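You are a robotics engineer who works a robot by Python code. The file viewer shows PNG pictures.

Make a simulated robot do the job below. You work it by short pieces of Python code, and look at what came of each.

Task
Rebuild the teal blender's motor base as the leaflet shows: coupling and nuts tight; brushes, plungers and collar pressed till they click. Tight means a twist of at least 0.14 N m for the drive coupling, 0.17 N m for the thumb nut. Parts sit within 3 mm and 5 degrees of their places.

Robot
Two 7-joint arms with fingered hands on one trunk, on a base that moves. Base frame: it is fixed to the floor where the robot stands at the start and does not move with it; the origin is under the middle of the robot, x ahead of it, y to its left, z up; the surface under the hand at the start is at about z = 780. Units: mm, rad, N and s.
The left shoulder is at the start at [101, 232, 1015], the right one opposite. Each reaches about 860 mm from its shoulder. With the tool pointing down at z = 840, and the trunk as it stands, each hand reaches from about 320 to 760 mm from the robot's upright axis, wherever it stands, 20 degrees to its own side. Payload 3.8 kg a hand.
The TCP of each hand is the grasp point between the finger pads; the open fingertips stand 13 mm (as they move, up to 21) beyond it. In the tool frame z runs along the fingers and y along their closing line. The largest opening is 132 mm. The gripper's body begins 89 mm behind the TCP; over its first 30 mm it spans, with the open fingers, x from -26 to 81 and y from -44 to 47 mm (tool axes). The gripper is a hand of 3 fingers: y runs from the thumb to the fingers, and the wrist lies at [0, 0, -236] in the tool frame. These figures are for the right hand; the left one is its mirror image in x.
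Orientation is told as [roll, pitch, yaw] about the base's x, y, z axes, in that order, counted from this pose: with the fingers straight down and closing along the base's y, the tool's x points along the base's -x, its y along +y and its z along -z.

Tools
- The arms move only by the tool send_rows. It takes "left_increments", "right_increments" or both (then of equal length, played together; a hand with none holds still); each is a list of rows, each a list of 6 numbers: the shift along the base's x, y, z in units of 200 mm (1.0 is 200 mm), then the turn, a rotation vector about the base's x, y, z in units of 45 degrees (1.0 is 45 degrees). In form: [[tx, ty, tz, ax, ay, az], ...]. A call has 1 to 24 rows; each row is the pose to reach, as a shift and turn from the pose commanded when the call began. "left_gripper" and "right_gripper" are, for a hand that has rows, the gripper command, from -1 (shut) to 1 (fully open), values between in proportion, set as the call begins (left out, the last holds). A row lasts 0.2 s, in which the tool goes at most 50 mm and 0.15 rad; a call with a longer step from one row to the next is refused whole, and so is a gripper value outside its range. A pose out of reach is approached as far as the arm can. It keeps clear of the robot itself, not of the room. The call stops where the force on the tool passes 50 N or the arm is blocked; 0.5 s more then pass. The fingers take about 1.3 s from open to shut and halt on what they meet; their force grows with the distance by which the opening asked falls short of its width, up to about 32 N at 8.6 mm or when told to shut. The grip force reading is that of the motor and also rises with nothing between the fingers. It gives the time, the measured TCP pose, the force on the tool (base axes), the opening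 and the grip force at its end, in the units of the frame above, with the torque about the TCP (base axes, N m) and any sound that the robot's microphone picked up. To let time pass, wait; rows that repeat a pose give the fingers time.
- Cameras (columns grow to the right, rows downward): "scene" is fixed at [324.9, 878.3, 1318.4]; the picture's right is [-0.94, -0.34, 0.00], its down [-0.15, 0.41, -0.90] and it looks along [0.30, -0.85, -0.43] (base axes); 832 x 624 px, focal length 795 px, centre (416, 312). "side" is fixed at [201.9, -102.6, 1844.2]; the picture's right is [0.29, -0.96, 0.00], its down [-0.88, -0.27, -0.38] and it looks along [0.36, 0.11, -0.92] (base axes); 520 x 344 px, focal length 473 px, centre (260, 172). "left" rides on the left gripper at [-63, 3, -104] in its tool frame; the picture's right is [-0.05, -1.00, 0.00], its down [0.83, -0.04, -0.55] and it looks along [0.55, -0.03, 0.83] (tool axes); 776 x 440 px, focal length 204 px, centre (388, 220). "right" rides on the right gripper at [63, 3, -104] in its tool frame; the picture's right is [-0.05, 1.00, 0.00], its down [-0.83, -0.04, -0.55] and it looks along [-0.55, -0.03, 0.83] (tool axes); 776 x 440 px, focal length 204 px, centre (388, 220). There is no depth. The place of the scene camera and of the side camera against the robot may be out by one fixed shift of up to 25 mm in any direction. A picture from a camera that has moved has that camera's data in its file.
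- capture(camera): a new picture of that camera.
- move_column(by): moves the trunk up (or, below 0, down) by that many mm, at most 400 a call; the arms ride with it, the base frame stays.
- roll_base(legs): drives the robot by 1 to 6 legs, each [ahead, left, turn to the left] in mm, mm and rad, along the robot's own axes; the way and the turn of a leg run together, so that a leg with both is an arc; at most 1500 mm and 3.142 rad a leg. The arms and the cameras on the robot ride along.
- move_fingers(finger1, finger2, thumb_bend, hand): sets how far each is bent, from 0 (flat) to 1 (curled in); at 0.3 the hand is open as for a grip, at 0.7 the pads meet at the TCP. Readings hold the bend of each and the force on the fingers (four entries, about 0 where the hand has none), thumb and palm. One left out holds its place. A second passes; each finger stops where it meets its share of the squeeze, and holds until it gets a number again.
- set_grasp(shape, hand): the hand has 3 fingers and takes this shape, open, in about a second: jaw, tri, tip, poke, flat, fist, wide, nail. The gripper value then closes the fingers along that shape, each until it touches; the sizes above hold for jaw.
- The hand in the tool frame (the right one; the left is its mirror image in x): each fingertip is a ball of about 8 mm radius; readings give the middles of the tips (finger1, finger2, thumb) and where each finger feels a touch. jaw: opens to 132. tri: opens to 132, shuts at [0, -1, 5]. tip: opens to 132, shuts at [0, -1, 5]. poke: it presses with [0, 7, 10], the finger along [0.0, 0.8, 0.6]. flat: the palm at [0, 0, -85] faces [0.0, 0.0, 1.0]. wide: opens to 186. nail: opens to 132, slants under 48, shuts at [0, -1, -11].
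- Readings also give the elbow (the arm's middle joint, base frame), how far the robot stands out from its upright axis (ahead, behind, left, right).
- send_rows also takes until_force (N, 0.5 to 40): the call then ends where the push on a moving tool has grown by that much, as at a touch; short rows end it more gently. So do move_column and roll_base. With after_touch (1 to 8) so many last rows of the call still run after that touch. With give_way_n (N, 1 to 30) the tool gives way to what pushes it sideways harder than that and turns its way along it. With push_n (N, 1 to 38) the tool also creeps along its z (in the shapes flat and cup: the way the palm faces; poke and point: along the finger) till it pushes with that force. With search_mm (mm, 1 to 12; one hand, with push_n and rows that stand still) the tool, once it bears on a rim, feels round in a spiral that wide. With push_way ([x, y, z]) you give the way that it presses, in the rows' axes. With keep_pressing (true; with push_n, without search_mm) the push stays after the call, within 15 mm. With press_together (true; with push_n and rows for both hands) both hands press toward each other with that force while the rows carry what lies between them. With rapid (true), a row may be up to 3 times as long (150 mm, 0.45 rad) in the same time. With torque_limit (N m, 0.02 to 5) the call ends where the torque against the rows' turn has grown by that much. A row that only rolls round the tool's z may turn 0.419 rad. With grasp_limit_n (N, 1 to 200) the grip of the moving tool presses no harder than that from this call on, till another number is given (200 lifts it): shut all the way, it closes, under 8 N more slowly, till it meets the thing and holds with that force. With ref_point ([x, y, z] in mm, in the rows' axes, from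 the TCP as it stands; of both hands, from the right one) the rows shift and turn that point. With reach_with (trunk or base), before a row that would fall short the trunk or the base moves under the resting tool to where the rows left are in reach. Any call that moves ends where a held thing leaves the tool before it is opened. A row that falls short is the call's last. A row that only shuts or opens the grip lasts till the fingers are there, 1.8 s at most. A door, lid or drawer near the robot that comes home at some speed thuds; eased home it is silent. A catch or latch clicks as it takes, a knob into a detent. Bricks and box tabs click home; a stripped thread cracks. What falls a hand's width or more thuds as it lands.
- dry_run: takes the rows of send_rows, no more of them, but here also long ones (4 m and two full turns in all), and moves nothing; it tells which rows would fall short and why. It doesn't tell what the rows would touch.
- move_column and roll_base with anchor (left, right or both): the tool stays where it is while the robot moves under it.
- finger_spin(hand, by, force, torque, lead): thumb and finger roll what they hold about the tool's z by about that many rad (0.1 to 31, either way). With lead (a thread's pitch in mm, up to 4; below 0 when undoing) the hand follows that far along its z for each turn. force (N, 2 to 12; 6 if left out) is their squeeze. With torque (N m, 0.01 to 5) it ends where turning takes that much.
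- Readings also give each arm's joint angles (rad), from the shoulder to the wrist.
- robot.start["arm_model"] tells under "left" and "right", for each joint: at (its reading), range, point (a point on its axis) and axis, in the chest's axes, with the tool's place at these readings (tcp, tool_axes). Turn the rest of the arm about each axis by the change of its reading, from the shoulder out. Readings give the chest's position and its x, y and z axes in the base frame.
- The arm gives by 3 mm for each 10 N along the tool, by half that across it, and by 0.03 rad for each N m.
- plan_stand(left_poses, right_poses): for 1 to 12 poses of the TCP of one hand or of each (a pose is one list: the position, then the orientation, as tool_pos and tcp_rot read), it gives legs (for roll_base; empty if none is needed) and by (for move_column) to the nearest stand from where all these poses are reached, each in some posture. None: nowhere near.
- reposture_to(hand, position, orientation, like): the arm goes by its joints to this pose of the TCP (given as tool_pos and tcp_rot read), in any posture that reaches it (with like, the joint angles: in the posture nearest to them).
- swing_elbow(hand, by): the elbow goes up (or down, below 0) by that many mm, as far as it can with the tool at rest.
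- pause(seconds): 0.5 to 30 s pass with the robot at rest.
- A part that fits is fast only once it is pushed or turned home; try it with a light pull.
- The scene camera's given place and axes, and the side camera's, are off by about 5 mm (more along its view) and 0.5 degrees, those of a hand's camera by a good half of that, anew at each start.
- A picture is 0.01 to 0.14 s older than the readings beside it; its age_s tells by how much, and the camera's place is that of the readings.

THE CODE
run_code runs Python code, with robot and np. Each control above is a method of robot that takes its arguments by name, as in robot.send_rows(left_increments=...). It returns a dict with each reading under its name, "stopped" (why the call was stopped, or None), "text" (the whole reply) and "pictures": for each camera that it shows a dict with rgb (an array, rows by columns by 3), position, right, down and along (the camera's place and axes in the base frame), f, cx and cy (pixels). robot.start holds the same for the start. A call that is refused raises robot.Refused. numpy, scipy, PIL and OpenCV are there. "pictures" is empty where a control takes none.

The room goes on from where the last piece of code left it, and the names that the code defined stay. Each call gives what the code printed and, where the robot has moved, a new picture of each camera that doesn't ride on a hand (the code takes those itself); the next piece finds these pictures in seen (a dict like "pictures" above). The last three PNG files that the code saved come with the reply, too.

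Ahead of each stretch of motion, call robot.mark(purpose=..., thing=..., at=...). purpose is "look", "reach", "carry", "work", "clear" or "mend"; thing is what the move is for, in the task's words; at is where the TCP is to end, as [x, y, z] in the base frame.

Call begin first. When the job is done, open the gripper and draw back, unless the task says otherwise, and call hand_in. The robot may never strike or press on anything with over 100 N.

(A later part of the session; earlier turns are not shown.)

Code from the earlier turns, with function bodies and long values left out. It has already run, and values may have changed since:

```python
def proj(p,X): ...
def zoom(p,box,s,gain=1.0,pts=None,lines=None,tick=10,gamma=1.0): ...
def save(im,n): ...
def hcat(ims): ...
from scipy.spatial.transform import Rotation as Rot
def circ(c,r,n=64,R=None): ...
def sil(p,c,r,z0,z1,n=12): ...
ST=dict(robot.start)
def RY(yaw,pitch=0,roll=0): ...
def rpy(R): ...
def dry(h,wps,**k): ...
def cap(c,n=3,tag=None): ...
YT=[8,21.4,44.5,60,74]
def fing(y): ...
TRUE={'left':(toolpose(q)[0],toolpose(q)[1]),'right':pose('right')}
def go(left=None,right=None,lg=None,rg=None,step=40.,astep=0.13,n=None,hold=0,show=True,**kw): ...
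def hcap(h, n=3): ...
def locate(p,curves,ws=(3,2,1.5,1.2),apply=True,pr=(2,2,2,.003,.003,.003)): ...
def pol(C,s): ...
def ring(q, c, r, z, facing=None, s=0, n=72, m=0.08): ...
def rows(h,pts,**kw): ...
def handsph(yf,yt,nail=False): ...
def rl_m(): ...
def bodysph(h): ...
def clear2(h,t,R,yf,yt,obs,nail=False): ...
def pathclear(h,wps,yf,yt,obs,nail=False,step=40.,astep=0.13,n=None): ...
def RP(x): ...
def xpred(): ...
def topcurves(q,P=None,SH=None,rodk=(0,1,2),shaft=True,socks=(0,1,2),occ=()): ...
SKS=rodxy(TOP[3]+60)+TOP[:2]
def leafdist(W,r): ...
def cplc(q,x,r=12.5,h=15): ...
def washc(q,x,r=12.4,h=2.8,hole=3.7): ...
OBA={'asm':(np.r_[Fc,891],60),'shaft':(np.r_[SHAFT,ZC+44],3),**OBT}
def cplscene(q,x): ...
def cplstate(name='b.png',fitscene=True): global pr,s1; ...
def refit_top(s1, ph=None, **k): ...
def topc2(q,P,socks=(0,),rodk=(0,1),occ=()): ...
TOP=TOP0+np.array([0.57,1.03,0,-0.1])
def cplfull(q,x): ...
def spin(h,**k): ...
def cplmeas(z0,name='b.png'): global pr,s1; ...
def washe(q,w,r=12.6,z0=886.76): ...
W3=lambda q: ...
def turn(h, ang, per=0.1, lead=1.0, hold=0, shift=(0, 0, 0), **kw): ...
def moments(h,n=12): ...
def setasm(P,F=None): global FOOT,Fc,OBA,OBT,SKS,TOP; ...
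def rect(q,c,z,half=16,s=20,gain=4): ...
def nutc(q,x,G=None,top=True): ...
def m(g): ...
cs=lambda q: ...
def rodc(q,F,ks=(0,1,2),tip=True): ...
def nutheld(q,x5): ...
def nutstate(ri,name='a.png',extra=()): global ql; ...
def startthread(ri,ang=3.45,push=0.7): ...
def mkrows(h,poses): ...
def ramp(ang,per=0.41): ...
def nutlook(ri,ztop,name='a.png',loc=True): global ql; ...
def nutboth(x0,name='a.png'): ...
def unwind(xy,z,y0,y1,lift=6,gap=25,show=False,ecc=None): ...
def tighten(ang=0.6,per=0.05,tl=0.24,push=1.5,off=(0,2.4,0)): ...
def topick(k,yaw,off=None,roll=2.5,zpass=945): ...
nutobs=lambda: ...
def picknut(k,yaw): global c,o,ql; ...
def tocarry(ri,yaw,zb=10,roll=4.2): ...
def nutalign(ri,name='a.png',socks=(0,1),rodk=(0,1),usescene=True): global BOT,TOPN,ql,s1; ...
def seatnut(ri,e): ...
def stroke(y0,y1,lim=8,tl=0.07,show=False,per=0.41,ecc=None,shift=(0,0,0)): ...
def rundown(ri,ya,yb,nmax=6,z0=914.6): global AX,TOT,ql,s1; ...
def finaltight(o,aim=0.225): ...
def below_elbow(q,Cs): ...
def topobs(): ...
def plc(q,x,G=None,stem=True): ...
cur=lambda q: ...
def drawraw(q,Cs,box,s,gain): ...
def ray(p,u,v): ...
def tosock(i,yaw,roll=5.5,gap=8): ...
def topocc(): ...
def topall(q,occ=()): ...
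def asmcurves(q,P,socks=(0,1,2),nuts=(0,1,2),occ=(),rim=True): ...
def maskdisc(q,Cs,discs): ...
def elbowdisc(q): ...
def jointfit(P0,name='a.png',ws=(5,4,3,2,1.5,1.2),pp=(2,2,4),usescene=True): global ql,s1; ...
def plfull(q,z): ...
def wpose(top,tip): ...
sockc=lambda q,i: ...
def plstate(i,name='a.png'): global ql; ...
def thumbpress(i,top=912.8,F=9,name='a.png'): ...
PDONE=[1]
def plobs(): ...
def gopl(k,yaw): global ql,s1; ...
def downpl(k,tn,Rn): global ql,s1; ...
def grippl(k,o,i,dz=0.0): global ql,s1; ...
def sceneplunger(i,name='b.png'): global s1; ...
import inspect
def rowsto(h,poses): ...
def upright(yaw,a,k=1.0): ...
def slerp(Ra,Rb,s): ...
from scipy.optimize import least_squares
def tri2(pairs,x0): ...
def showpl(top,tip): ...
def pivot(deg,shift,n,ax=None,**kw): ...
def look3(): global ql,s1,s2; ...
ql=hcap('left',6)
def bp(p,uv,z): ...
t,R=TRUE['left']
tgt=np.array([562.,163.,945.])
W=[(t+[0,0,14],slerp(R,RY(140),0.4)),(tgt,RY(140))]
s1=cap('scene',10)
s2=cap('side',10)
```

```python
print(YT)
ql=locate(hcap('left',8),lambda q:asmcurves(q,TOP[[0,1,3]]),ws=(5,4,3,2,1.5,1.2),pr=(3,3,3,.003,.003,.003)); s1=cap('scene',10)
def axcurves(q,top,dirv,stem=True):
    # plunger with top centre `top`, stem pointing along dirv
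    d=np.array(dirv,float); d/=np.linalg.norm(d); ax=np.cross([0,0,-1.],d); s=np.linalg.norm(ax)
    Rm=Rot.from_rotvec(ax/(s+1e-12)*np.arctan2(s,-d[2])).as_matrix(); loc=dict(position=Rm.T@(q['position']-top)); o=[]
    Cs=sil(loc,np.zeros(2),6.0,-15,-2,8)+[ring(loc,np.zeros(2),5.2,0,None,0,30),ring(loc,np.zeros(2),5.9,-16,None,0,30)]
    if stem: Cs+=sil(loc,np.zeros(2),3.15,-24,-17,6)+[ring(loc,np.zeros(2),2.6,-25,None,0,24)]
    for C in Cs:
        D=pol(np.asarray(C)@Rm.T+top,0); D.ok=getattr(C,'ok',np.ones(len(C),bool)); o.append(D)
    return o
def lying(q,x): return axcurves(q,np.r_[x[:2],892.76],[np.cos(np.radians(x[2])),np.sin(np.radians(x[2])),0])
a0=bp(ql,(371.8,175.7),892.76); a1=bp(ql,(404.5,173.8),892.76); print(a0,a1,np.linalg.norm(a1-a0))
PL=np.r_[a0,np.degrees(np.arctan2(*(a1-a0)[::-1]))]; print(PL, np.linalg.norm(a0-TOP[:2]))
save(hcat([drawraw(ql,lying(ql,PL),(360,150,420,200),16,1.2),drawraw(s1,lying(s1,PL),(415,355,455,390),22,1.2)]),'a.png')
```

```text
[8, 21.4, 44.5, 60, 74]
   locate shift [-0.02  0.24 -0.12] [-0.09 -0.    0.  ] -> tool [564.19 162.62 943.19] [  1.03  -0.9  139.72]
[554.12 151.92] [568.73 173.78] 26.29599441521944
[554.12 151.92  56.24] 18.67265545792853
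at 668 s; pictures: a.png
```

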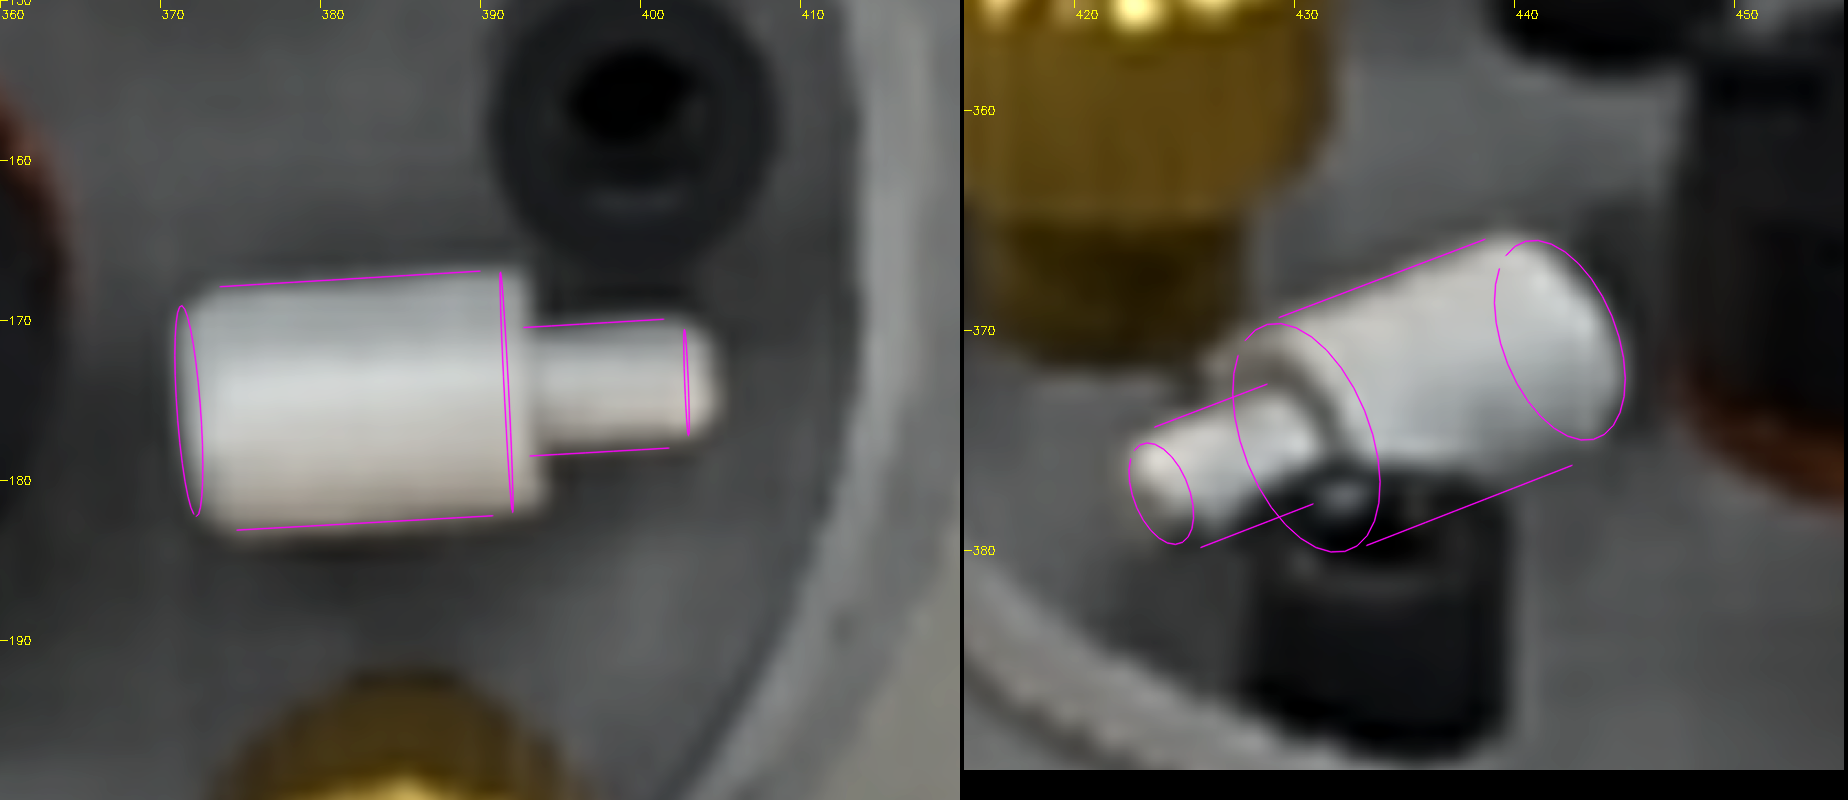

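```python
PZ=886.76
NUT=[v[0][:2] for v in nutobs().values()]
def cylD(P,c,r,z0,z1):
    dh=np.linalg.norm(P[:,:2]-c[:2],axis=1)-r; dv=np.maximum(P[:,2]-z1,z0-P[:,2])
    return np.where((dh>0)&(dv>0),np.hypot(dh,dv),np.maximum(dh,dv))
def obsD(P,plate=True):
    o={}
    for k,(c,r) in nutobs().items(): o[k]=np.minimum(cylD(P,c,11,897.5,910.6),cylD(P,c,6,PZ,900))
    o['cpl']=cylD(P,TOP,11.5,PZ,905.5)
    for j in range(3): o['s%d'%j]=cylD(P,SKS[j],7,PZ,896.56)
    for j in PDONE: o['p%d'%j]=cylD(P,SKS[j],6,PZ,913.6)
    rr=np.abs(np.linalg.norm(P[:,:2]-TOP[:2],axis=1)-52.9)-1.2; dv=P[:,2]-891; o['ring']=np.where((rr>0)&(dv>0),np.hypot(rr,dv),np.maximum(rr,dv))
    if plate: o['plate']=cylD(P,TOP,59.7,780,PZ)
    return o
def digit(x,y,sg):
    F=fing(y); S=np.c_[np.full(len(F),x),sg*F[:,0],F[:,1],F[:,2]]
    d=F[0,:2]-F[10,:2]; d/=np.linalg.norm(d); b=np.array([d[1],-d[0]]); e=F[0,:2]+6.3*d+7.3*b
    N=np.array([(x+k,sg*e[0],e[1],0.5) for k in(-4,4)]); return np.vstack([S,N])
def pinchR(adir,psi,rho,ch,thumbside,gam=0):
    # ch=+1: active finger at tool x=+12 (stem toward -x); returns R for stem along azimuth adir
    p=np.array([ch*12,20.6,0.]); p/=np.linalg.norm(p); a=np.array([-ch*p[1],ch*p[0],0]); z=np.array([0,0,1.])
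    a2=np.cos(np.radians(psi))*a+np.sin(np.radians(psi))*z; dn=-np.sin(np.radians(psi))*a+np.cos(np.radians(psi))*z
    return a2,dn,p
def handpose(PLx,s,psi,rho,ch,flip=1,gam=0):
    p=np.array([ch*12,20.6,0.]); p/=np.linalg.norm(p); a=flip*np.array([-ch*p[1],ch*p[0],0]); z=np.array([0,0,1.])
    c,sn=np.cos(np.radians(psi)),np.sin(np.radians(psi)); a2=c*a+sn*z; dn=-sn*a+c*z
    A=np.radians(PLx[2]+gam); aw=np.array([np.cos(A),np.sin(A),0]); dw=np.array([0,0,-1.])
    R=np.c_[aw,dw,np.cross(aw,dw)]@np.c_[a2,dn,np.cross(a2,dn)].T
    R=Rot.from_rotvec(aw*np.radians(rho)).as_matrix()@R
    A=np.radians(PLx[2]); C=np.r_[PLx[:2]+s*np.array([np.cos(A),np.sin(A)]),PZ+6]; t=C-R@np.array([ch*6,0,5.])
    S=np.vstack([digit(ch*12,10.3,1),digit(0,10.3,-1)]); low=((S[:,:3]@R.T+t)[:,2]-S[:,3]).min(); t[2]+=PZ-low
    return t,R,a2,PZ-low
def evalp(t,R,ch,op=3,idle=74,shr=1.0):
    S=np.vstack([digit(ch*12,10.3+op,1),digit(0,10.3+op,-1),digit(-ch*12,idle,1)]); S[:,3]=np.maximum(S[:,3]-shr,0.3); S=np.vstack([S,bodysph('left')])
    P=S[:,:3]@R.T+t; o={k:(v-S[:,3]).min() for k,v in obsD(P,False).items()}
    Pi=P[66:]; o['plate']=(cylD(Pi,TOP,59.7,780,PZ)-S[66:,3]).min()
    k=min(o,key=o.get); return o[k],k
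res=[]
for ch in(1,-1):
  for flip in(1,-1):
    for psi in(-15,0,10,20,30,40,50):
      best=None
      for s in(4,5.5,7,9,11):
        for rho in(-24,-16,-8,0,8,16,24):
          for gam in(-12,0,12):
            t,R,a2,el=handpose(PL,s,psi,rho,ch,flip,gam); c,k=max(evalp(t,R,ch,idle=i) for i in(74,))
            if best is None or c>best[0]: best=(round(c,1),k,s,rho,gam,round(el,1),np.degrees(rpy(R)).round())
      print(ch,flip,psi,best)
```

```text
1 1 -15 (np.float64(-3.9), 'nut0', 4, -16, -12, np.float64(7.4), array([-21.,   4.,  11.]))
1 1 0 (np.float64(-2.6), 'nut0', 4, -24, -12, np.float64(9.3), array([-21., -12.,  16.]))
1 1 10 (np.float64(-3.1), 'nut0', 4, -16, -12, np.float64(8.2), array([ -9., -16.,  17.]))
1 1 20 (np.float64(-3.2), 'nut0', 4, -16, -12, np.float64(8.2), array([ -5., -25.,  18.]))
1 1 30 (np.float64(-3.3), 'nut0', 4, -16, -12, np.float64(8.0), array([  0., -34.,  18.]))
1 1 40 (np.float64(-4.0), 'nut1', 4, -16, -12, np.float64(7.5), array([  6., -42.,  18.]))
1 1 50 (np.float64(-5.0), 'nut0', 4, 16, 12, np.float64(6.3), array([ 45., -30.,  18.]))
1 -1 -15 (np.float64(-3.9), 'nut0', 4, -16, -12, np.float64(7.4), array([  21.,   -4., -169.]))
1 -1 0 (np.float64(-2.6), 'nut0', 4, -24, -12, np.float64(9.3), array([  21.,   12., -164.]))
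1 -1 10 (np.float64(-3.1), 'nut0', 4, -16, -12, np.float64(8.2), array([   9.,   16., -163.]))
1 -1 20 (np.float64(-3.2), 'nut0', 4, -16, -12, np.float64(8.2), array([   5.,   25., -162.]))
1 -1 30 (np.float64(-3.3), 'nut0', 4, -16, -12, np.float64(8.0), array([  -0.,   34., -162.]))
1 -1 40 (np.float64(-4.0), 'nut1', 4, -16, -12, np.float64(7.5), array([  -6.,   42., -162.]))
1 -1 50 (np.float64(-6.1), 'plate', 7, -16, -12, np.float64(6.7), array([ -12.,   51., -164.]))
-1 1 -15 (np.float64(-5.1), 'nut0', 11, -16, 12, np.float64(8.2), array([  7., -21., -85.]))
-1 1 0 (np.float64(-5.2), 'nut0', 11, -16, 12, np.float64(7.8), array([ 14.,  -8., -83.]))
-1 1 10 (np.float64(-5.5), 'nut1', 9, -24, 12, np.float64(8.7), array([ 26.,  -4., -80.]))
-1 1 20 (np.float64(-4.7), 'nut0', 11, -24, 12, np.float64(8.4), array([ 31.,   4., -76.]))
-1 1 30 (np.float64(-6.0), 'nut0', 4, -24, 0, np.float64(8.3), array([ 36.,  11., -83.]))
-1 1 40 (np.float64(-5.7), 'nut0', 4, -24, 0, np.float64(7.9), array([ 43.,  18., -78.]))
-1 1 50 (np.float64(-5.7), 'nut1', 4, -24, -12, np.float64(9.3), array([ 50.,  24., -83.]))
-1 -1 -15 (np.float64(-5.1), 'nut0', 11, -16, 12, np.float64(8.2), array([-7., 21., 95.]))
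-1 -1 0 (np.float64(-6.6), 'nut0', 11, 8, 12, np.float64(6.1), array([ 7., -4., 98.]))
-1 -1 10 (np.float64(-7.7), 'nut0', 11, 0, 12, np.float64(4.6), array([-5., -9., 99.]))
-1 -1 20 (np.float64(-9.4), 'plate', 4, -8, -12, np.float64(6.3), array([-17., -13.,  78.]))
-1 -1 30 (np.float64(-8.5), 'nut0', 4, 8, -12, np.float64(6.2), array([ -9., -30.,  75.]))
-1 -1 40 (np.float64(-7.1), 'nut0', 4, 16, -12, np.float64(7.5), array([ -6., -42.,  71.]))
-1 -1 50 (np.float64(-5.9), 'nut0', 4, 24, -12, np.float64(8.2), array([ -0., -54.,  63.]))
at 668 s; pictures: none, as the robot has not moved
```

```python
import itertools,time
from PIL import Image,ImageDraw
t0=time.time()
def plfree(C,A,s):
    a=np.array([np.cos(A),np.sin(A),0]); P=np.r_[C,PZ+6]+np.outer(np.array([5,9,13,20,23.5])-s,a); rad=np.array([6,6,6,3.2,3.2])
    return min((v-rad).min() for v in obsD(P,False).values())
pre={}
for ch in(1,-1):
  for psi in(-25,0,25):
    for rho in(-14,0,14):
      t,R,a2,el=handpose(np.array([0,0,0.]),0,psi,rho,ch,1,0)
      S=np.vstack([digit(ch*12,13,1),digit(0,13,-1)])[[i for i in range(66) if (i%33<22 and i%33%2==0) or i%33>30]]; S[:,3]=np.maximum(S[:,3]-1,0.3)
      pre[ch,psi,rho]=(S[:,:3]@R.T+t,S[:,3],el)
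G=[(r,th) for r in range(18,48,3) for th in range(-8,80,5)]
Cs=np.array([TOP[:2]+r*np.array([np.cos(np.radians(th)),np.sin(np.radians(th))]) for r,th in G]); out=[]
for A in range(0,360,10):
    Rz_=Rot.from_euler('z',A,degrees=True).as_matrix()
    fr=np.array([[plfree(C,np.radians(A),s) for s in(4,8,13)] for C in Cs])
    for key,(P,rad,el) in pre.items():
        Q=(P@Rz_.T)[None]+np.c_[Cs,np.zeros(len(Cs))][:,None]; D=np.min([v for v in obsD(Q.reshape(-1,3),False).values()],0).reshape(len(Cs),-1)-rad; c=D.min(1)
        for i in np.where((c>-0.5)&(fr.max(1)>-0.3))[0]: out.append((round(c[i],1),G[i],A,key,round(el,1),[s for s,f in zip((4,8,13),fr[i]) if f>-0.3]))
print(time.time()-t0,len(out))
bb={}
for o in out:
    k=(o[1],o[2])
    if k not in bb or o[0]>bb[k][0]: bb[k]=o
for k in sorted(bb):
    if bb[k][0]>0.3: print(float(bb[k][0]),bb[k][1:4],float(bb[k][4]),bb[k][5])
```

```text
05908 1213
2.0 ((18, -8), 340, (-1, 25, 0)) 4.9 [4]
1.9 ((18, -8), 350, (1, 25, -14)) 7.7 [4]
2.0 ((18, -3), 340, (-1, 25, 0)) 4.9 [4]
1.3 ((18, -3), 350, (1, 0, -14)) 7.4 [4]
0.9 ((18, 2), 340, (-1, 0, -14)) 7.4 [4]
0.7 ((18, 7), 30, (1, 0, -14)) 7.4 [4]
1.7 ((18, 12), 30, (1, 0, -14)) 7.4 [4]
1.1 ((18, 17), 30, (1, 0, -14)) 7.4 [4]
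0.7 ((18, 17), 40, (1, -25, 0)) 4.9 [4]
2.1 ((18, 22), 20, (-1, 0, 14)) 7.4 [4]
1.9 ((18, 22), 30, (1, 25, -14)) 7.7 [4]
0.9 ((18, 22), 40, (1, 0, -14)) 7.4 [4]
1.5 ((18, 27), 20, (-1, 0, 14)) 7.4 [4]
2.5 ((18, 27), 30, (1, 25, -14)) 7.7 [4]
0.7 ((18, 27), 40, (1, 0, -14)) 7.4 [4]
0.7 ((18, 32), 10, (-1, -25, 14)) 7.2 [4]
1.0 ((18, 32), 20, (-1, 0, 14)) 7.4 [4]
1.7 ((18, 32), 30, (1, 25, -14)) 7.7 [4]
0.9 ((18, 32), 40, (1, 0, -14)) 7.4 [4]
0.6 ((18, 37), 20, (-1, 0, 14)) 7.4 [4]
1.1 ((18, 37), 30, (1, -25, 14)) 7.7 [4]
1.3 ((18, 37), 40, (1, 0, -14)) 7.4 [4]
0.4 ((18, 42), 20, (-1, 0, -14)) 7.4 [4]
0.6 ((18, 42), 30, (-1, 25, 14)) 7.7 [4]
1.7 ((18, 42), 40, (1, 0, 0)) 4.1 [4]
1.9 ((18, 47), 40, (1, 0, 0)) 4.1 [4]
0.5 ((18, 47), 50, (1, 0, -14)) 7.4 [4]
0.9 ((18, 52), 40, (1, 0, 0)) 4.1 [4]
0.6 ((18, 52), 50, (1, 0, -14)) 7.4 [4]
0.9 ((18, 57), 50, (1, 0, 0)) 4.1 [4]
0.6 ((18, 77), 90, (-1, 0, 0)) 4.1 [4]
1.4 ((21, -8), 0, (1, 25, -14)) 7.7 [8]
0.5 ((21, 2), 340, (-1, 0, -14)) 7.4 [8]
0.4 ((21, 7), 40, (1, -25, 0)) 4.9 [8]
1.6 ((21, 7), 340, (-1, 0, -14)) 7.4 [8]
1.1 ((21, 12), 30, (1, 0, -14)) 7.4 [8]
0.7 ((21, 17), 30, (1, -25, 14)) 7.7 [8]
0.5 ((21, 32), 20, (1, 25, 14)) 7.2 [4, 8]
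0.7 ((21, 52), 40, (1, 0, 14)) 7.4 [4, 8]
1.2 ((21, 57), 40, (1, 0, 14)) 7.4 [4, 8]
0.4 ((21, 57), 50, (1, 0, -14)) 7.4 [8]
1.9 ((21, 77), 90, (-1, 0, 14)) 7.4 [4, 8]
0.8 ((24, -8), 210, (1, 25, 14)) 7.2 [4, 8]
0.6 ((24, -3), 220, (1, 0, 14)) 7.4 [4, 8]
1.6 ((24, 17), 160, (-1, 0, 14)) 7.4 [4, 8]
0.7 ((24, 22), 160, (-1, 25, 14)) 7.7 [4, 8]
0.5 ((24, 27), 0, (1, 0, 14)) 7.4 [13]
0.4 ((24, 27), 170, (-1, 25, 0)) 4.9 [4, 8]
0.4 ((24, 27), 350, (-1, -25, 0)) 4.9 [13]
1.9 ((27, -8), 210, (1, 25, 14)) 7.2 [4]
1.2 ((27, -8), 220, (1, 25, 0)) 4.9 [4]
2.6 ((27, -3), 210, (1, 25, 0)) 4.9 [4]
1.1 ((27, -3), 220, (1, 25, 0)) 4.9 [4]
1.7 ((27, 17), 160, (-1, 0, 14)) 7.4 [4]
1.0 ((27, 22), 150, (-1, 0, 14)) 7.4 [4]
2.2 ((27, 22), 160, (-1, 25, 14)) 7.7 [4]
2.1 ((27, 22), 170, (1, 25, 0)) 4.9 [4]
0.9 ((27, 27), 0, (1, -25, -14)) 7.2 [13]
1.4 ((27, 27), 160, (-1, 25, 14)) 7.7 [4, 8]
1.0 ((27, 27), 170, (1, 25, 0)) 4.9 [4, 8]
0.9 ((27, 27), 180, (1, 25, 14)) 7.2 [8]
1.4 ((27, 32), 170, (-1, -25, -14)) 7.7 [4, 8]
1.4 ((27, 32), 350, (-1, 25, 14)) 7.7 [13]
0.4 ((27, 37), 170, (-1, -25, -14)) 7.7 [4, 8, 13]
0.4 ((27, 37), 350, (-1, 25, 14)) 7.7 [8, 13]
0.8 ((27, 52), 270, (-1, 25, 0)) 4.9 [4, 8]
0.4 ((27, 52), 280, (1, 25, -14)) 7.7 [4, 8]
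1.8 ((27, 57), 270, (-1, 25, -14)) 7.2 [4]
0.7 ((27, 57), 290, (1, 0, -14)) 7.4 [4]
0.6 ((27, 62), 280, (-1, 25, 0)) 4.9 [4]
0.7 ((27, 62), 290, (1, 0, -14)) 7.4 [4]
0.4 ((27, 67), 20, (-1, 25, 14)) 7.7 [13]
0.4 ((27, 67), 200, (-1, -25, -14)) 7.7 [4]
1.3 ((27, 72), 220, (1, 0, 14)) 7.4 [4]
0.8 ((27, 77), 220, (1, 25, 0)) 4.9 [4]
1.2 ((30, -8), 210, (-1, 25, 0)) 4.9 [4]
1.2 ((30, -8), 220, (1, 0, 0)) 4.1 [4]
1.6 ((30, -8), 230, (1, 0, 0)) 4.1 [4]
0.4 ((30, 22), 140, (-1, 0, 0)) 4.1 [4]
1.6 ((30, 22), 150, (-1, -25, 14)) 7.2 [4]
2.0 ((30, 22), 160, (1, 25, 0)) 4.9 [4]
0.5 ((30, 27), 140, (-1, 0, 14)) 7.4 [4]
2.2 ((30, 27), 150, (-1, 0, 0)) 4.1 [4]
1.2 ((30, 27), 160, (1, 25, 14)) 7.2 [4]
1.5 ((30, 32), 150, (-1, 0, 14)) 7.4 [4, 8]
0.9 ((30, 32), 160, (1, 25, 14)) 7.2 [4, 8]
1.1 ((30, 32), 170, (1, 0, 14)) 7.4 [4, 8]
1.1 ((30, 32), 350, (1, -25, 0)) 4.9 [13]
0.5 ((30, 37), 150, (-1, 0, 14)) 7.4 [4, 8]
0.5 ((30, 37), 330, (-1, 0, -14)) 7.4 [13]
1.2 ((30, 47), 270, (-1, 0, -14)) 7.4 [4, 8]
0.7 ((30, 47), 280, (-1, 25, -14)) 7.2 [4, 8]
1.1 ((30, 47), 290, (1, 0, -14)) 7.4 [4, 8]
1.4 ((30, 52), 260, (-1, 25, -14)) 7.2 [4]
2.4 ((30, 52), 270, (-1, 0, -14)) 7.4 [4]
2.1 ((30, 52), 280, (1, 25, -14)) 7.7 [4]
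2.3 ((30, 52), 290, (1, 0, -14)) 7.4 [4]
3.6 ((30, 57), 270, (-1, 0, -14)) 7.4 [4]
1.9 ((30, 57), 280, (-1, 25, 0)) 4.9 [4]
2.7 ((30, 57), 290, (1, 0, -14)) 7.4 [4]
0.9 ((30, 57), 300, (1, 0, -14)) 7.4 [4]
1.6 ((30, 77), 200, (-1, 0, 14)) 7.4 [4]
1.2 ((30, 77), 210, (1, 25, 14)) 7.2 [4]
2.6 ((30, 77), 220, (1, 0, 14)) 7.4 [4]
4.3 ((30, 77), 230, (1, 0, 14)) 7.4 [4]
1.1 ((33, 27), 140, (-1, 0, 0)) 4.1 [4]
0.8 ((33, 27), 150, (1, 0, 14)) 7.4 [4]
1.1 ((33, 32), 140, (-1, 25, 14)) 7.7 [8]
0.6 ((33, 32), 150, (-1, 0, 0)) 4.1 [4, 8]
0.6 ((33, 32), 160, (1, 0, 14)) 7.4 [4, 8]
0.6 ((33, 32), 340, (1, -25, 0)) 4.9 [13]
1.1 ((33, 37), 150, (-1, 0, 0)) 4.1 [4, 8]
0.8 ((33, 37), 160, (1, 0, 14)) 7.4 [4, 8]
1.2 ((33, 37), 320, (-1, -25, -14)) 7.7 [13]
1.1 ((33, 37), 330, (-1, 0, 0)) 4.1 [13]
0.8 ((33, 37), 340, (1, 0, -14)) 7.4 [8, 13]
0.4 ((33, 42), 90, (-1, 0, 14)) 7.4 [13]
0.8 ((33, 42), 150, (-1, 0, 14)) 7.4 [13]
0.8 ((33, 42), 160, (-1, 0, -14)) 7.4 [8, 13]
0.4 ((33, 42), 270, (-1, 0, -14)) 7.4 [4, 8]
0.6 ((33, 42), 280, (-1, 0, -14)) 7.4 [4, 8]
1.8 ((33, 42), 290, (1, 25, -14)) 7.7 [4, 8]
1.0 ((33, 42), 300, (1, 25, -14)) 7.7 [8]
0.8 ((33, 42), 330, (-1, 0, -14)) 7.4 [8]
0.8 ((33, 42), 340, (-1, 0, 14)) 7.4 [4, 8, 13]
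0.5 ((33, 47), 260, (-1, 25, -14)) 7.2 [4, 8]
1.9 ((33, 47), 270, (-1, 0, -14)) 7.4 [4]
2.6 ((33, 47), 280, (1, 25, -14)) 7.7 [4]
2.0 ((33, 47), 290, (1, 25, -14)) 7.7 [4]
0.8 ((33, 52), 250, (-1, 25, -14)) 7.2 [4]
2.6 ((33, 52), 260, (-1, 0, -14)) 7.4 [4]
2.2 ((33, 52), 270, (-1, 0, -14)) 7.4 [4]
3.3 ((33, 52), 280, (1, 25, -14)) 7.7 [4]
2.2 ((33, 52), 290, (1, 25, -14)) 7.7 [4]
1.8 ((33, 52), 300, (1, 25, -14)) 7.7 [4]
1.0 ((33, 52), 310, (1, 25, -14)) 7.7 [4]
1.2 ((36, 42), 90, (-1, -25, -14)) 7.7 [8, 13]
1.2 ((36, 42), 270, (-1, 25, 14)) 7.7 [4, 8]
0.6 ((36, 42), 280, (1, 25, -14)) 7.7 [4, 8]
0.6 ((36, 42), 290, (1, 0, 14)) 7.4 [8]
0.5 ((36, 42), 330, (-1, 0, 14)) 7.4 [4, 8]
1.1 ((36, 47), 80, (-1, 0, 14)) 7.4 [13]
1.1 ((36, 47), 260, (-1, 0, -14)) 7.4 [4]
1.1 ((36, 47), 270, (1, 25, -14)) 7.7 [4]
1.8 ((36, 47), 280, (-1, 25, 14)) 7.7 [4]
0.4 ((39, 37), 100, (1, 0, -14)) 7.4 [8]
2.0 ((39, 37), 110, (1, 0, -14)) 7.4 [8]
1.6 ((39, 37), 270, (-1, 25, 14)) 7.7 [8, 13]
0.4 ((39, 37), 280, (1, 0, 14)) 7.4 [13]
2.0 ((39, 37), 290, (1, 0, 14)) 7.4 [13]
1.3 ((39, 42), 100, (-1, -25, -14)) 7.7 [8, 13]
1.3 ((39, 42), 280, (-1, 25, 14)) 7.7 [8]
1.1 ((39, 42), 290, (1, 0, 14)) 7.4 [8]
0.4 ((39, 42), 340, (1, -25, 14)) 7.7 [8]
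0.5 ((42, 27), 110, (1, -25, 0)) 4.9 [4]
1.9 ((42, 32), 110, (1, 0, -14)) 7.4 [8]
0.5 ((42, 32), 120, (1, -25, 0)) 4.9 [4, 8]
1.9 ((42, 37), 110, (1, 0, -14)) 7.4 [8]
0.5 ((42, 37), 120, (1, -25, 0)) 4.9 [8]
2.1 ((42, 37), 280, (-1, 25, 14)) 7.7 [13]
1.9 ((42, 37), 290, (1, 0, 14)) 7.4 [13]
0.5 ((42, 37), 300, (1, 25, 0)) 4.9 [13]
0.5 ((42, 37), 310, (1, 25, 0)) 4.9 [13]
0.4 ((42, 42), 110, (-1, -25, -14)) 7.7 [13]
1.6 ((42, 42), 120, (1, 0, -14)) 7.4 [13]
0.4 ((42, 42), 290, (-1, 25, 14)) 7.7 [8, 13]
1.6 ((42, 42), 300, (1, 0, 14)) 7.4 [8]
0.5 ((42, 42), 310, (1, 25, 0)) 4.9 [8]
0.5 ((42, 47), 320, (1, 25, 0)) 4.9 [4]
1.8 ((45, 32), 120, (1, -25, 0)) 4.9 [8]
1.8 ((45, 32), 300, (1, 25, 0)) 4.9 [13]
1.4 ((45, 37), 110, (1, 25, -14)) 7.7 [13]
1.7 ((45, 37), 120, (1, -25, 0)) 4.9 [8, 13]
1.9 ((45, 37), 130, (1, -25, 0)) 4.9 [8, 13]
1.7 ((45, 37), 300, (1, 25, 0)) 4.9 [8]
1.9 ((45, 37), 310, (1, 25, 0)) 4.9 [8, 13]
0.8 ((45, 37), 320, (1, 0, 0)) 4.1 [13]
1.2 ((45, 42), 120, (-1, 25, 14)) 7.7 [13]
1.7 ((45, 42), 130, (1, -25, 0)) 4.9 [13]
1.0 ((45, 42), 290, (-1, -25, -14)) 7.7 [8]
1.2 ((45, 42), 300, (-1, -25, -14)) 7.7 [8]
1.7 ((45, 42), 310, (1, 25, 0)) 4.9 [4, 8]
1.1 ((45, 47), 120, (-1, 25, 14)) 7.7 [13]
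0.6 ((45, 47), 290, (-1, -25, -14)) 7.7 [4]
1.1 ((45, 47), 300, (-1, -25, -14)) 7.7 [4, 8]
1.2 ((45, 47), 310, (-1, -25, -14)) 7.7 [4, 8]
1.4 ((45, 47), 320, (1, 25, 0)) 4.9 [8]
0.6 ((45, 52), 300, (-1, -25, -14)) 7.7 [4]
1.2 ((45, 52), 310, (-1, -25, -14)) 7.7 [4]
1.2 ((45, 52), 320, (1, 25, -14)) 7.7 [4]
at 668 s; pictures: none, as the robot has not moved
```

```python
from scipy.optimize import differential_evolution
def plclear(PLx):
    A=np.radians(PLx[2]); a=np.array([np.cos(A),np.sin(A)]); n=np.array([-a[1],a[0]])
    pts=[(0,k) for k in(-4.5,-2,0,2,4.5)]+[(s,k*6) for s in(1.5,6,10,14,17) for k in(-1,1)]+[(s,k*3.2) for s in(19,21,23,25) for k in(-1,1)]+[(26,0)]
    P=np.array([PLx[:2]+s*a+k*n for s,k in pts]); d1=np.linalg.norm(P-SKS[0],axis=1).min()-7; d2=np.linalg.norm(P[:5]-TOP[:2],axis=1).min()-12.3
    return d1,d2
def evalp2(t,R,ch,opf=2.5,opt=2.5,idle=74,shr=0.7,detail=False):
    out={}
    for nm,S in (('f',np.vstack([digit(ch*12,10.3+opf,1),digit(ch*12,10.3,1)])),('t',np.vstack([digit(0,10.3+opt,-1),digit(0,10.3,-1)])),('i',digit(-ch*12,idle,1))):
        P=S[:,:3]@R.T+t; rad=np.maximum(S[:,3]-shr,0.3)
        for k,v in obsD(P,nm=='i').items(): j=np.argmin(v-rad); out[nm+':'+k]=((v-rad)[j],j%33)
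    k=min(out,key=lambda k:out[k][0])
    if detail: return sorted([(round(float(v[0]),1),k,int(v[1])) for k,v in out.items()])[:6]
    return out[k][0]
def cost(x,psi,s,flip):
    PLx=np.r_[TOP[:2]+x[0]*np.array([np.cos(np.radians(x[1])),np.sin(np.radians(x[1]))]),x[2]]
    t,R,a2,el=handpose(PLx,s,psi,x[3],1,flip,x[4]); d=plclear(PLx)
    return -evalp2(t,R,1)+5*max(0,-d[0])+5*max(0,-d[1])+0.35*el+0.05*abs(x[4])
for psi,s in((0,4.5),(15,4.5),(25,4.5),(15,6)):
    o=differential_evolution(cost,[(12,20),(30,75),(25,65),(-12,12),(-12,12)],args=(psi,s,-1),seed=1,maxiter=18,popsize=7,polish=False); x=o.x
    PLx=np.r_[TOP[:2]+x[0]*np.array([np.cos(np.radians(x[1])),np.sin(np.radians(x[1]))]),x[2]]; t,R,a2,el=handpose(PLx,s,psi,x[3],1,-1,x[4])
    print(psi,s,x.round(1),PLx.round(1),np.round(plclear(PLx),1),'el',round(el,1),np.degrees(rpy(R)).round(),evalp2(t,R,1,detail=True))
```

```text
0 4.5 [12.6 41.6 42.3 -0.3 -1.6] [548.7 148.9  42.3] [6.7 0.3] el 4.2 [   0.    0. -169.] [(1.8, 'f:cpl', 0), (1.8, 'f:nut0', 2), (2.2, 'f:p2', 12), (2.2, 't:cpl', 0), (2.8, 't:s0', 3), (4.6, 'i:plate', 0)]
15 4.5 [13.  32.6 31.8 -8.   1.9] [550.2 147.6  31.8] [10.9  0.7] el 6.5 [  -1.   17. -175.] [(1.7, 'f:cpl', 3), (1.7, 'i:plate', 0), (1.8, 'f:nut0', 0), (1.9, 'f:p2', 10), (2.1, 't:cpl', 0), (2.4, 't:s0', 2)]
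25 4.5 [ 13.   30.7  42.  -11.7  -2.3] [550.4 147.2  42. ] [8.8 0.4] el 7.2 [  -2.   27. -168.] [(0.8, 't:nut1', 11), (0.9, 'f:nut0', 0), (0.9, 'i:plate', 0), (1.1, 't:cpl', 0), (1.6, 'f:p2', 10), (2.1, 'f:cpl', 3)]
15 6 [13.4 53.4 44.9 -9.  -0.4] [547.3 151.3  44.9] [3.4 0.9] el 6.7 [   0.   17. -164.] [(1.1, 'f:nut0', 0), (1.1, 'i:plate', 0), (1.1, 't:nut1', 10), (1.2, 'f:cpl', 4), (2.1, 'i:ring', 0), (3.0, 't:s0', 1)]
at 668 s; pictures: none, as the robot has not moved
```

```python
def bestgrasp(PLx,ss=(4.5,),gams=(-14,-10,-5,0,5,10),rhos=(-5,0,5),psis=(0,)):
    b=None
    for s in ss:
      for g in gams:
        for rho in rhos:
          for psi in psis:
            t,R,a2,el=handpose(PLx,s,psi,rho,1,-1,g); c=evalp2(t,R,1); sc=c-0.35*(el-4.1)-0.04*abs(g)
            if b is None or sc>b[0]: b=(sc,c,s,g,rho,psi,el)
    return b
for r0 in(13,15):
  print('r',r0)
  for th in(35,42,49,56,63):
    row=[]
    for A in(36,43,50,56):
        PLx=np.r_[TOP[:2]+r0*np.array([np.cos(np.radians(th)),np.sin(np.radians(th))]),A]; b=bestgrasp(PLx); d=plclear(PLx)
        row.append('%5.1f g%3d r%2d (%4.1f,%4.1f)'%(b[1],b[3],b[4],d[0],d[1]))
    print(th,' | '.join(row))
```

```text
r 13
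35   1.2 g  0 r-5 ( 9.3, 0.7) |   1.4 g -5 r-5 ( 7.7, 0.6) |   1.3 g-10 r 0 ( 5.4, 0.3) |   1.1 g-14 r 0 ( 2.9,-0.2)
42   1.3 g  0 r 0 ( 7.8, 0.6) |   1.6 g -5 r 0 ( 6.2, 0.7) |   1.6 g-10 r 0 ( 3.8, 0.6) |   1.6 g-14 r 0 ( 1.3, 0.4)
49   1.4 g  5 r 0 ( 6.4, 0.4) |   1.5 g  0 r 0 ( 5.0, 0.6) |   1.3 g -5 r 0 ( 2.3, 0.7) |   1.3 g-10 r 0 (-0.2, 0.6)
56   1.3 g 10 r 0 ( 5.2,-0.1) |   1.0 g  5 r 0 ( 3.7, 0.4) |   0.5 g  0 r 0 ( 0.7, 0.6) |   0.3 g -5 r 0 (-1.7, 0.7)
63   0.1 g 10 r 0 ( 4.3,-0.6) |   0.3 g  5 r 0 ( 2.2,-0.1) |   0.4 g  0 r 0 (-0.8, 0.4) |  -0.3 g -5 r 0 (-3.1, 0.6)
r 15
35  -0.3 g  0 r 0 ( 8.8, 2.7) |  -0.4 g -5 r 0 ( 7.0, 2.6) |  -0.2 g-14 r 0 ( 5.6, 2.2) |  -0.8 g-14 r 0 ( 3.3, 1.7)
42  -0.4 g  0 r 0 ( 7.0, 2.6) |   0.0 g -5 r 0 ( 5.3, 2.7) |   0.2 g-10 r 0 ( 4.0, 2.6) |  -0.1 g-14 r 0 ( 1.5, 2.3)
49   0.3 g  5 r 0 ( 5.3, 2.4) |  -0.0 g  0 r 0 ( 3.7, 2.6) |   0.7 g-10 r 0 ( 2.3, 2.7) |   0.8 g-14 r 0 (-0.3, 2.6)
56   1.3 g  5 r 0 ( 3.8, 1.8) |   1.0 g  0 r 0 ( 2.4, 2.4) |   0.6 g -5 r 0 ( 0.5, 2.6) |   0.8 g-14 r 0 (-2.2, 2.7)
63   1.0 g 10 r 0 ( 2.6, 1.3) |   0.3 g  0 r 0 ( 1.4, 1.8) |   0.5 g -5 r 0 (-1.4, 2.4) |   0.5 g-10 r 0 (-4.0, 2.6)
at 668 s; pictures: none, as the robot has not moved
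```

```python
PLT=np.r_[TOP[:2]+13*np.array([np.cos(np.radians(42)),np.sin(np.radians(42))]),45.]
tP,RP_,a2,el=handpose(PLT,4.5,0,0,1,-1,-3); print(tP,np.degrees(rpy(RP_)),a2)
WT=RP_.T@(np.r_[PLT[:2],PZ+6]-tP); WP=WT+26*a2; print(WT,WP)
def insR(L,a_t=a2):
    z=np.array([0,0,1.]); z=z-a_t*(z@a_t); z/=np.linalg.norm(z); zw=-np.array([np.cos(np.radians(L)),np.sin(np.radians(L)),0]); dw=np.array([0,0,-1.])
    return np.c_[dw,zw,np.cross(dw,zw)]@np.c_[a_t,z,np.cross(a_t,z)].T
t,R=TRUE['left']
for L in(60,75,90,105,120):
    Ri=insR(L); ti=np.r_[SKS[0],896.56-4]-Ri@WP
    W=[(tP+[0,0,40],RP_),(tP,RP_),(tP+[0,0,40],RP_)]+[(tP+[0,0,40]+(ti+[0,0,25]-tP-[0,0,40])*s,slerp(RP_,Ri,s)) for s in(0.25,0.5,0.75,1)]+[(ti,Ri)]
    d=robot.dry_run(left_increments=rowsto('left',W))
    print(L,ti.round(1),evalp2(ti,Ri,1,0,0,detail=True)[:3],'\n   ',d['text'][:400])
print(robot.start['arm_model']['left']); print(ST['left_joint angles'])
```

```text
[546.26 151.24 901.85] [   0.      0.   -168.22] [ 0.86 -0.5   0.  ]
[2.24 2.47 9.09] [ 24.7  -10.62   9.09]
60 [556.8 187.8 919.3] [(11.0, 'f:s0', 0), (11.0, 't:s0', 1), (11.2, 't:ring', 7)] 
    every row is in reach
left fingertips at the last pose, as now bent (base frame): [[570.0, 172.0, 946.0], [581.0, 166.0, 925.0], [531.0, 197.0, 905.0]]
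75 [554.3 187.9 919.3] [(9.6, 't:ring', 9), (11.0, 'f:s0', 0), (11.0, 't:s0', 1)] 
    every row is in reach
left fingertips at the last pose, as now bent (base frame): [[571.0, 176.0, 946.0], [583.0, 173.0, 925.0], [526.0, 190.0, 905.0]]
90 [551.8 187.4 919.3] [(7.5, 't:ring', 10), (8.9, 't:nut1', 6), (11.0, 'f:s0', 0)] 
    every row is in reach
left fingertips at the last pose, as now bent (base frame): [[571.0, 180.0, 946.0], [583.0, 181.0, 925.0], [524.0, 183.0, 905.0]]
105 [549.6 186.2 919.3] [(1.7, 't:nut1', 10), (5.6, 't:ring', 12), (11.0, 'f:s0', 0)] 
    every row is in reach
left fingertips at the last pose, as now bent (base frame): [[569.0, 185.0, 946.0], [581.0, 188.0, 925.0], [523.0, 175.0, 905.0]]
120 [547.7 184.6 919.3] [(-6.4, 't:nut1', 10), (3.2, 't:ring', 14), (11.0, 'f:s0', 0)] 
    every row is in reach
left fingertips at the last pose, as now bent (base frame): [[567.0, 188.0, 946.0], [577.0, 194.0, 925.0], [525.0, 167.0, 905.0]]
{'at': [2.57314, 1.30812, -1.2062, 1.73206, -0.99379, 2.00992, -0.41137], 'range': [[-1.15192, 2.96706], [-0.40143, 2.56563], [-2.56563, 2.56563], [0.03491, 2.51327], [-2.86234, 2.86234], [-2.00713, 2.00713], [-3.00197, 3.00197]], 'point': [[20.0, 173.9, 0.0], [31.0, 231.8, 35.9], [58.8, 297.1, 101.6], [127.3, 427.9, 274.9], [143.6, 365.2, 350.7], [159.2, 197.5, 462.9], [188.8, 197.5, 416.5]], 'axis': [[0.0, -0.9553, -0.2955], [-0.8428, -0.1591, 0.5142], [-0.2872, -0.6752, -0.6795], [0.9497, -0.1082, -0.2939], [-0.0771, 0.8287, -0.5544], [0.7725, 0.4012, 0.4922], [-0.5377, 0.001, 0.8431]], 'slides': [False, False, False, False, False, False, False], 'tcp': [286.3, 197.3, 263.6], 'tool_axes': [[-0.8431, -0.0014, -0.5377], [-0.0007, 1.0, -0.0016], [0.5377, -0.001, -0.8431]]}
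[2.316, 1.222, -1.375, 1.824, -1.216, 1.667, 2.004]
at 668 s; pictures: scene, side
```

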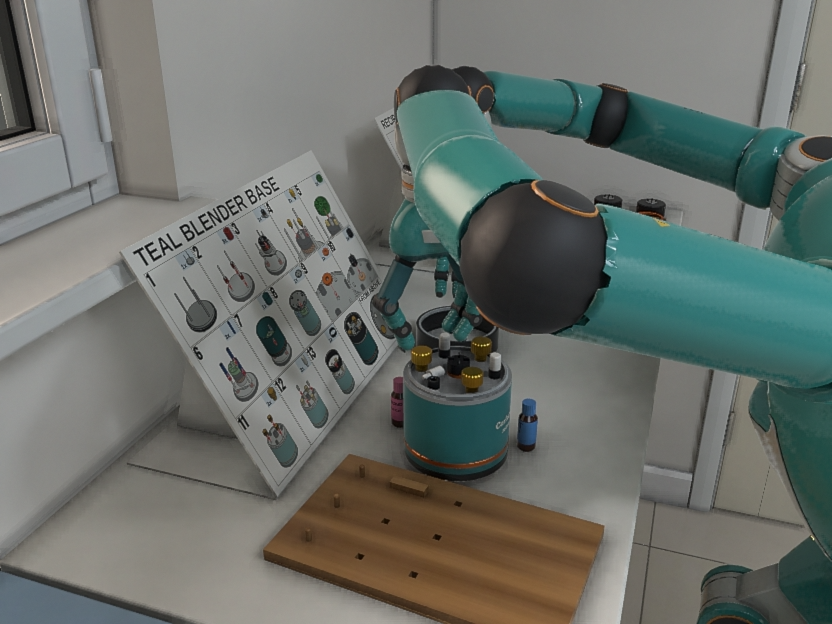

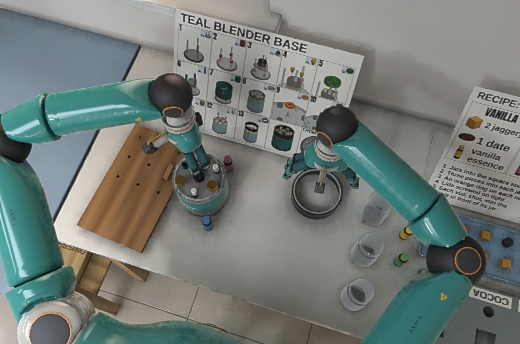

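```python
A=np.radians(PL[2]); av=np.array([np.cos(A),np.sin(A)]); nv=np.array([-av[1],av[0]])
THB=np.array([0,-51.,4.5]); Rd=RY(192); pp=np.r_[PL[:2]+13.5*av,898.76+7.5+6]; td=pp-Rd@THB; t,R=TRUE['left']
W=[(np.r_[t[:2]*0.45+td[:2]*0.55,943],slerp(R,Rd,0.6)),(np.r_[td[:2],938],Rd),(td,Rd)]
print(td,pathclear('left',W+[(td-[0,0,6.5],Rd)],50,51,{**OBA,**nutobs(),**plobs()},astep=0.145)); d=dry('left',W,astep=0.145)
if 'every row' in d['text']:
    robot.mark(purpose='mend',thing='plunger',at=[float(v) for v in td])
    r=go(left=W,lg=84,step=15,astep=0.14,hold=1); print(r['left_fingertips'])
def lyinglook(x0,name='a.png',box=None,fitit=True,zm=9):
    global ql,s1,PL
    ql=locate(hcap('left',6),lambda q:asmcurves(q,TOP[[0,1,3]]),ws=(4,3,2,1.5,1.2),pr=(2,2,2,.002,.002,.002)); s1=cap('scene',8); t,R=TRUE['left']
    x=np.array(x0,float)
    tips_=[t+R@np.array(p) for p in ST['left_fingertips']]; print('tips',np.round(tips_,1).tolist())
    u=proj(ql,np.r_[x[:2],893]); bx=box or (u[0]-45,u[1]-45,u[0]+45,u[1]+45); b2=(412,340,472,395)
    save(hcat([zoom(ql,bx,zm,1.3),drawraw(ql,lying(ql,x)+asmcurves(ql,TOP[[0,1,3]]),bx,zm,1.3)]),name)
    save(hcat([zoom(s1,b2,15,1.4),drawraw(s1,lying(s1,x)+[circ(p,8) for p in tips_],b2,15,1.4)]),'b.png')
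def axcurves(q,top,dirv,stem=True):
    d=np.array(dirv,float); d/=np.linalg.norm(d); ax=np.cross([0,0,-1.],d); s=np.linalg.norm(ax)
    Rm=Rot.from_rotvec(ax/(s+1e-12)*np.arctan2(s,-d[2])).as_matrix(); loc=dict(position=Rm.T@(q['position']-top)); o=[]
    Cs=sil(loc,np.zeros(2),6.0,-16,-2,8)+[ring(loc,np.zeros(2),4.8,0,None,0,30),ring(loc,np.zeros(2),6.0,-17,None,0,30)]
    if stem: Cs+=sil(loc,np.zeros(2),3.15,-25,-18,6)+[ring(loc,np.zeros(2),2.3,-26,None,0,24)]
    for C in Cs:
        D=pol(np.asarray(C)@Rm.T+top,0); D.ok=getattr(C,'ok',np.ones(len(C),bool)); o.append(D)
    return o
lyinglook(PL)
```

```text
[572.23 113.26 916.76] (9, {'sock0': (4.7, array([572., 113., 910.])), 'nut0': (5.7, array([572., 113., 910.])), 'asm': (6.3, array([572., 113., 910.])), 'cpl': (11.3, array([572., 113., 910.]))})
9 every row is in reach
left fingertips at the last pose, as now bent (base frame): [[566.0, 80.0, 912.0], [589.0, 85.0, 913.0], [565.0, 142.0, 915.0]]
t 670.1 stopped: None
   left joints allow a turn about the tool's z of [5.934, 0.0]
   left [571.3, 113.6, 918.7] [  -1.2     0.29 -168.05] F [-0.4, 0.3, -0.3] M [0.0, 0.0, 0.0] gap 82.5 gf 0.2 ff [0.0, 0.0, 0.0, 0.1, 0.0, 0.0]
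   est left [571.98 113.35 917.28] [  -0.32    0.08 -168.01]
[[-12.2, 49.9, 5.1], [12.2, 49.5, 5.1], [0.7, -50.9, 4.3]]
   locate shift [-0.06 -0.75  1.2 ] [ 0.22  0.61 -0.01] -> tool [570.8  113.   917.93] [  -0.67   -0.47 -168.02]
tips [[569.2, 61.7, 912.4], [593.0, 67.1, 912.2], [560.8, 163.0, 914.2]]
at 670 s; pictures: scene, side, a.png, b.png
```

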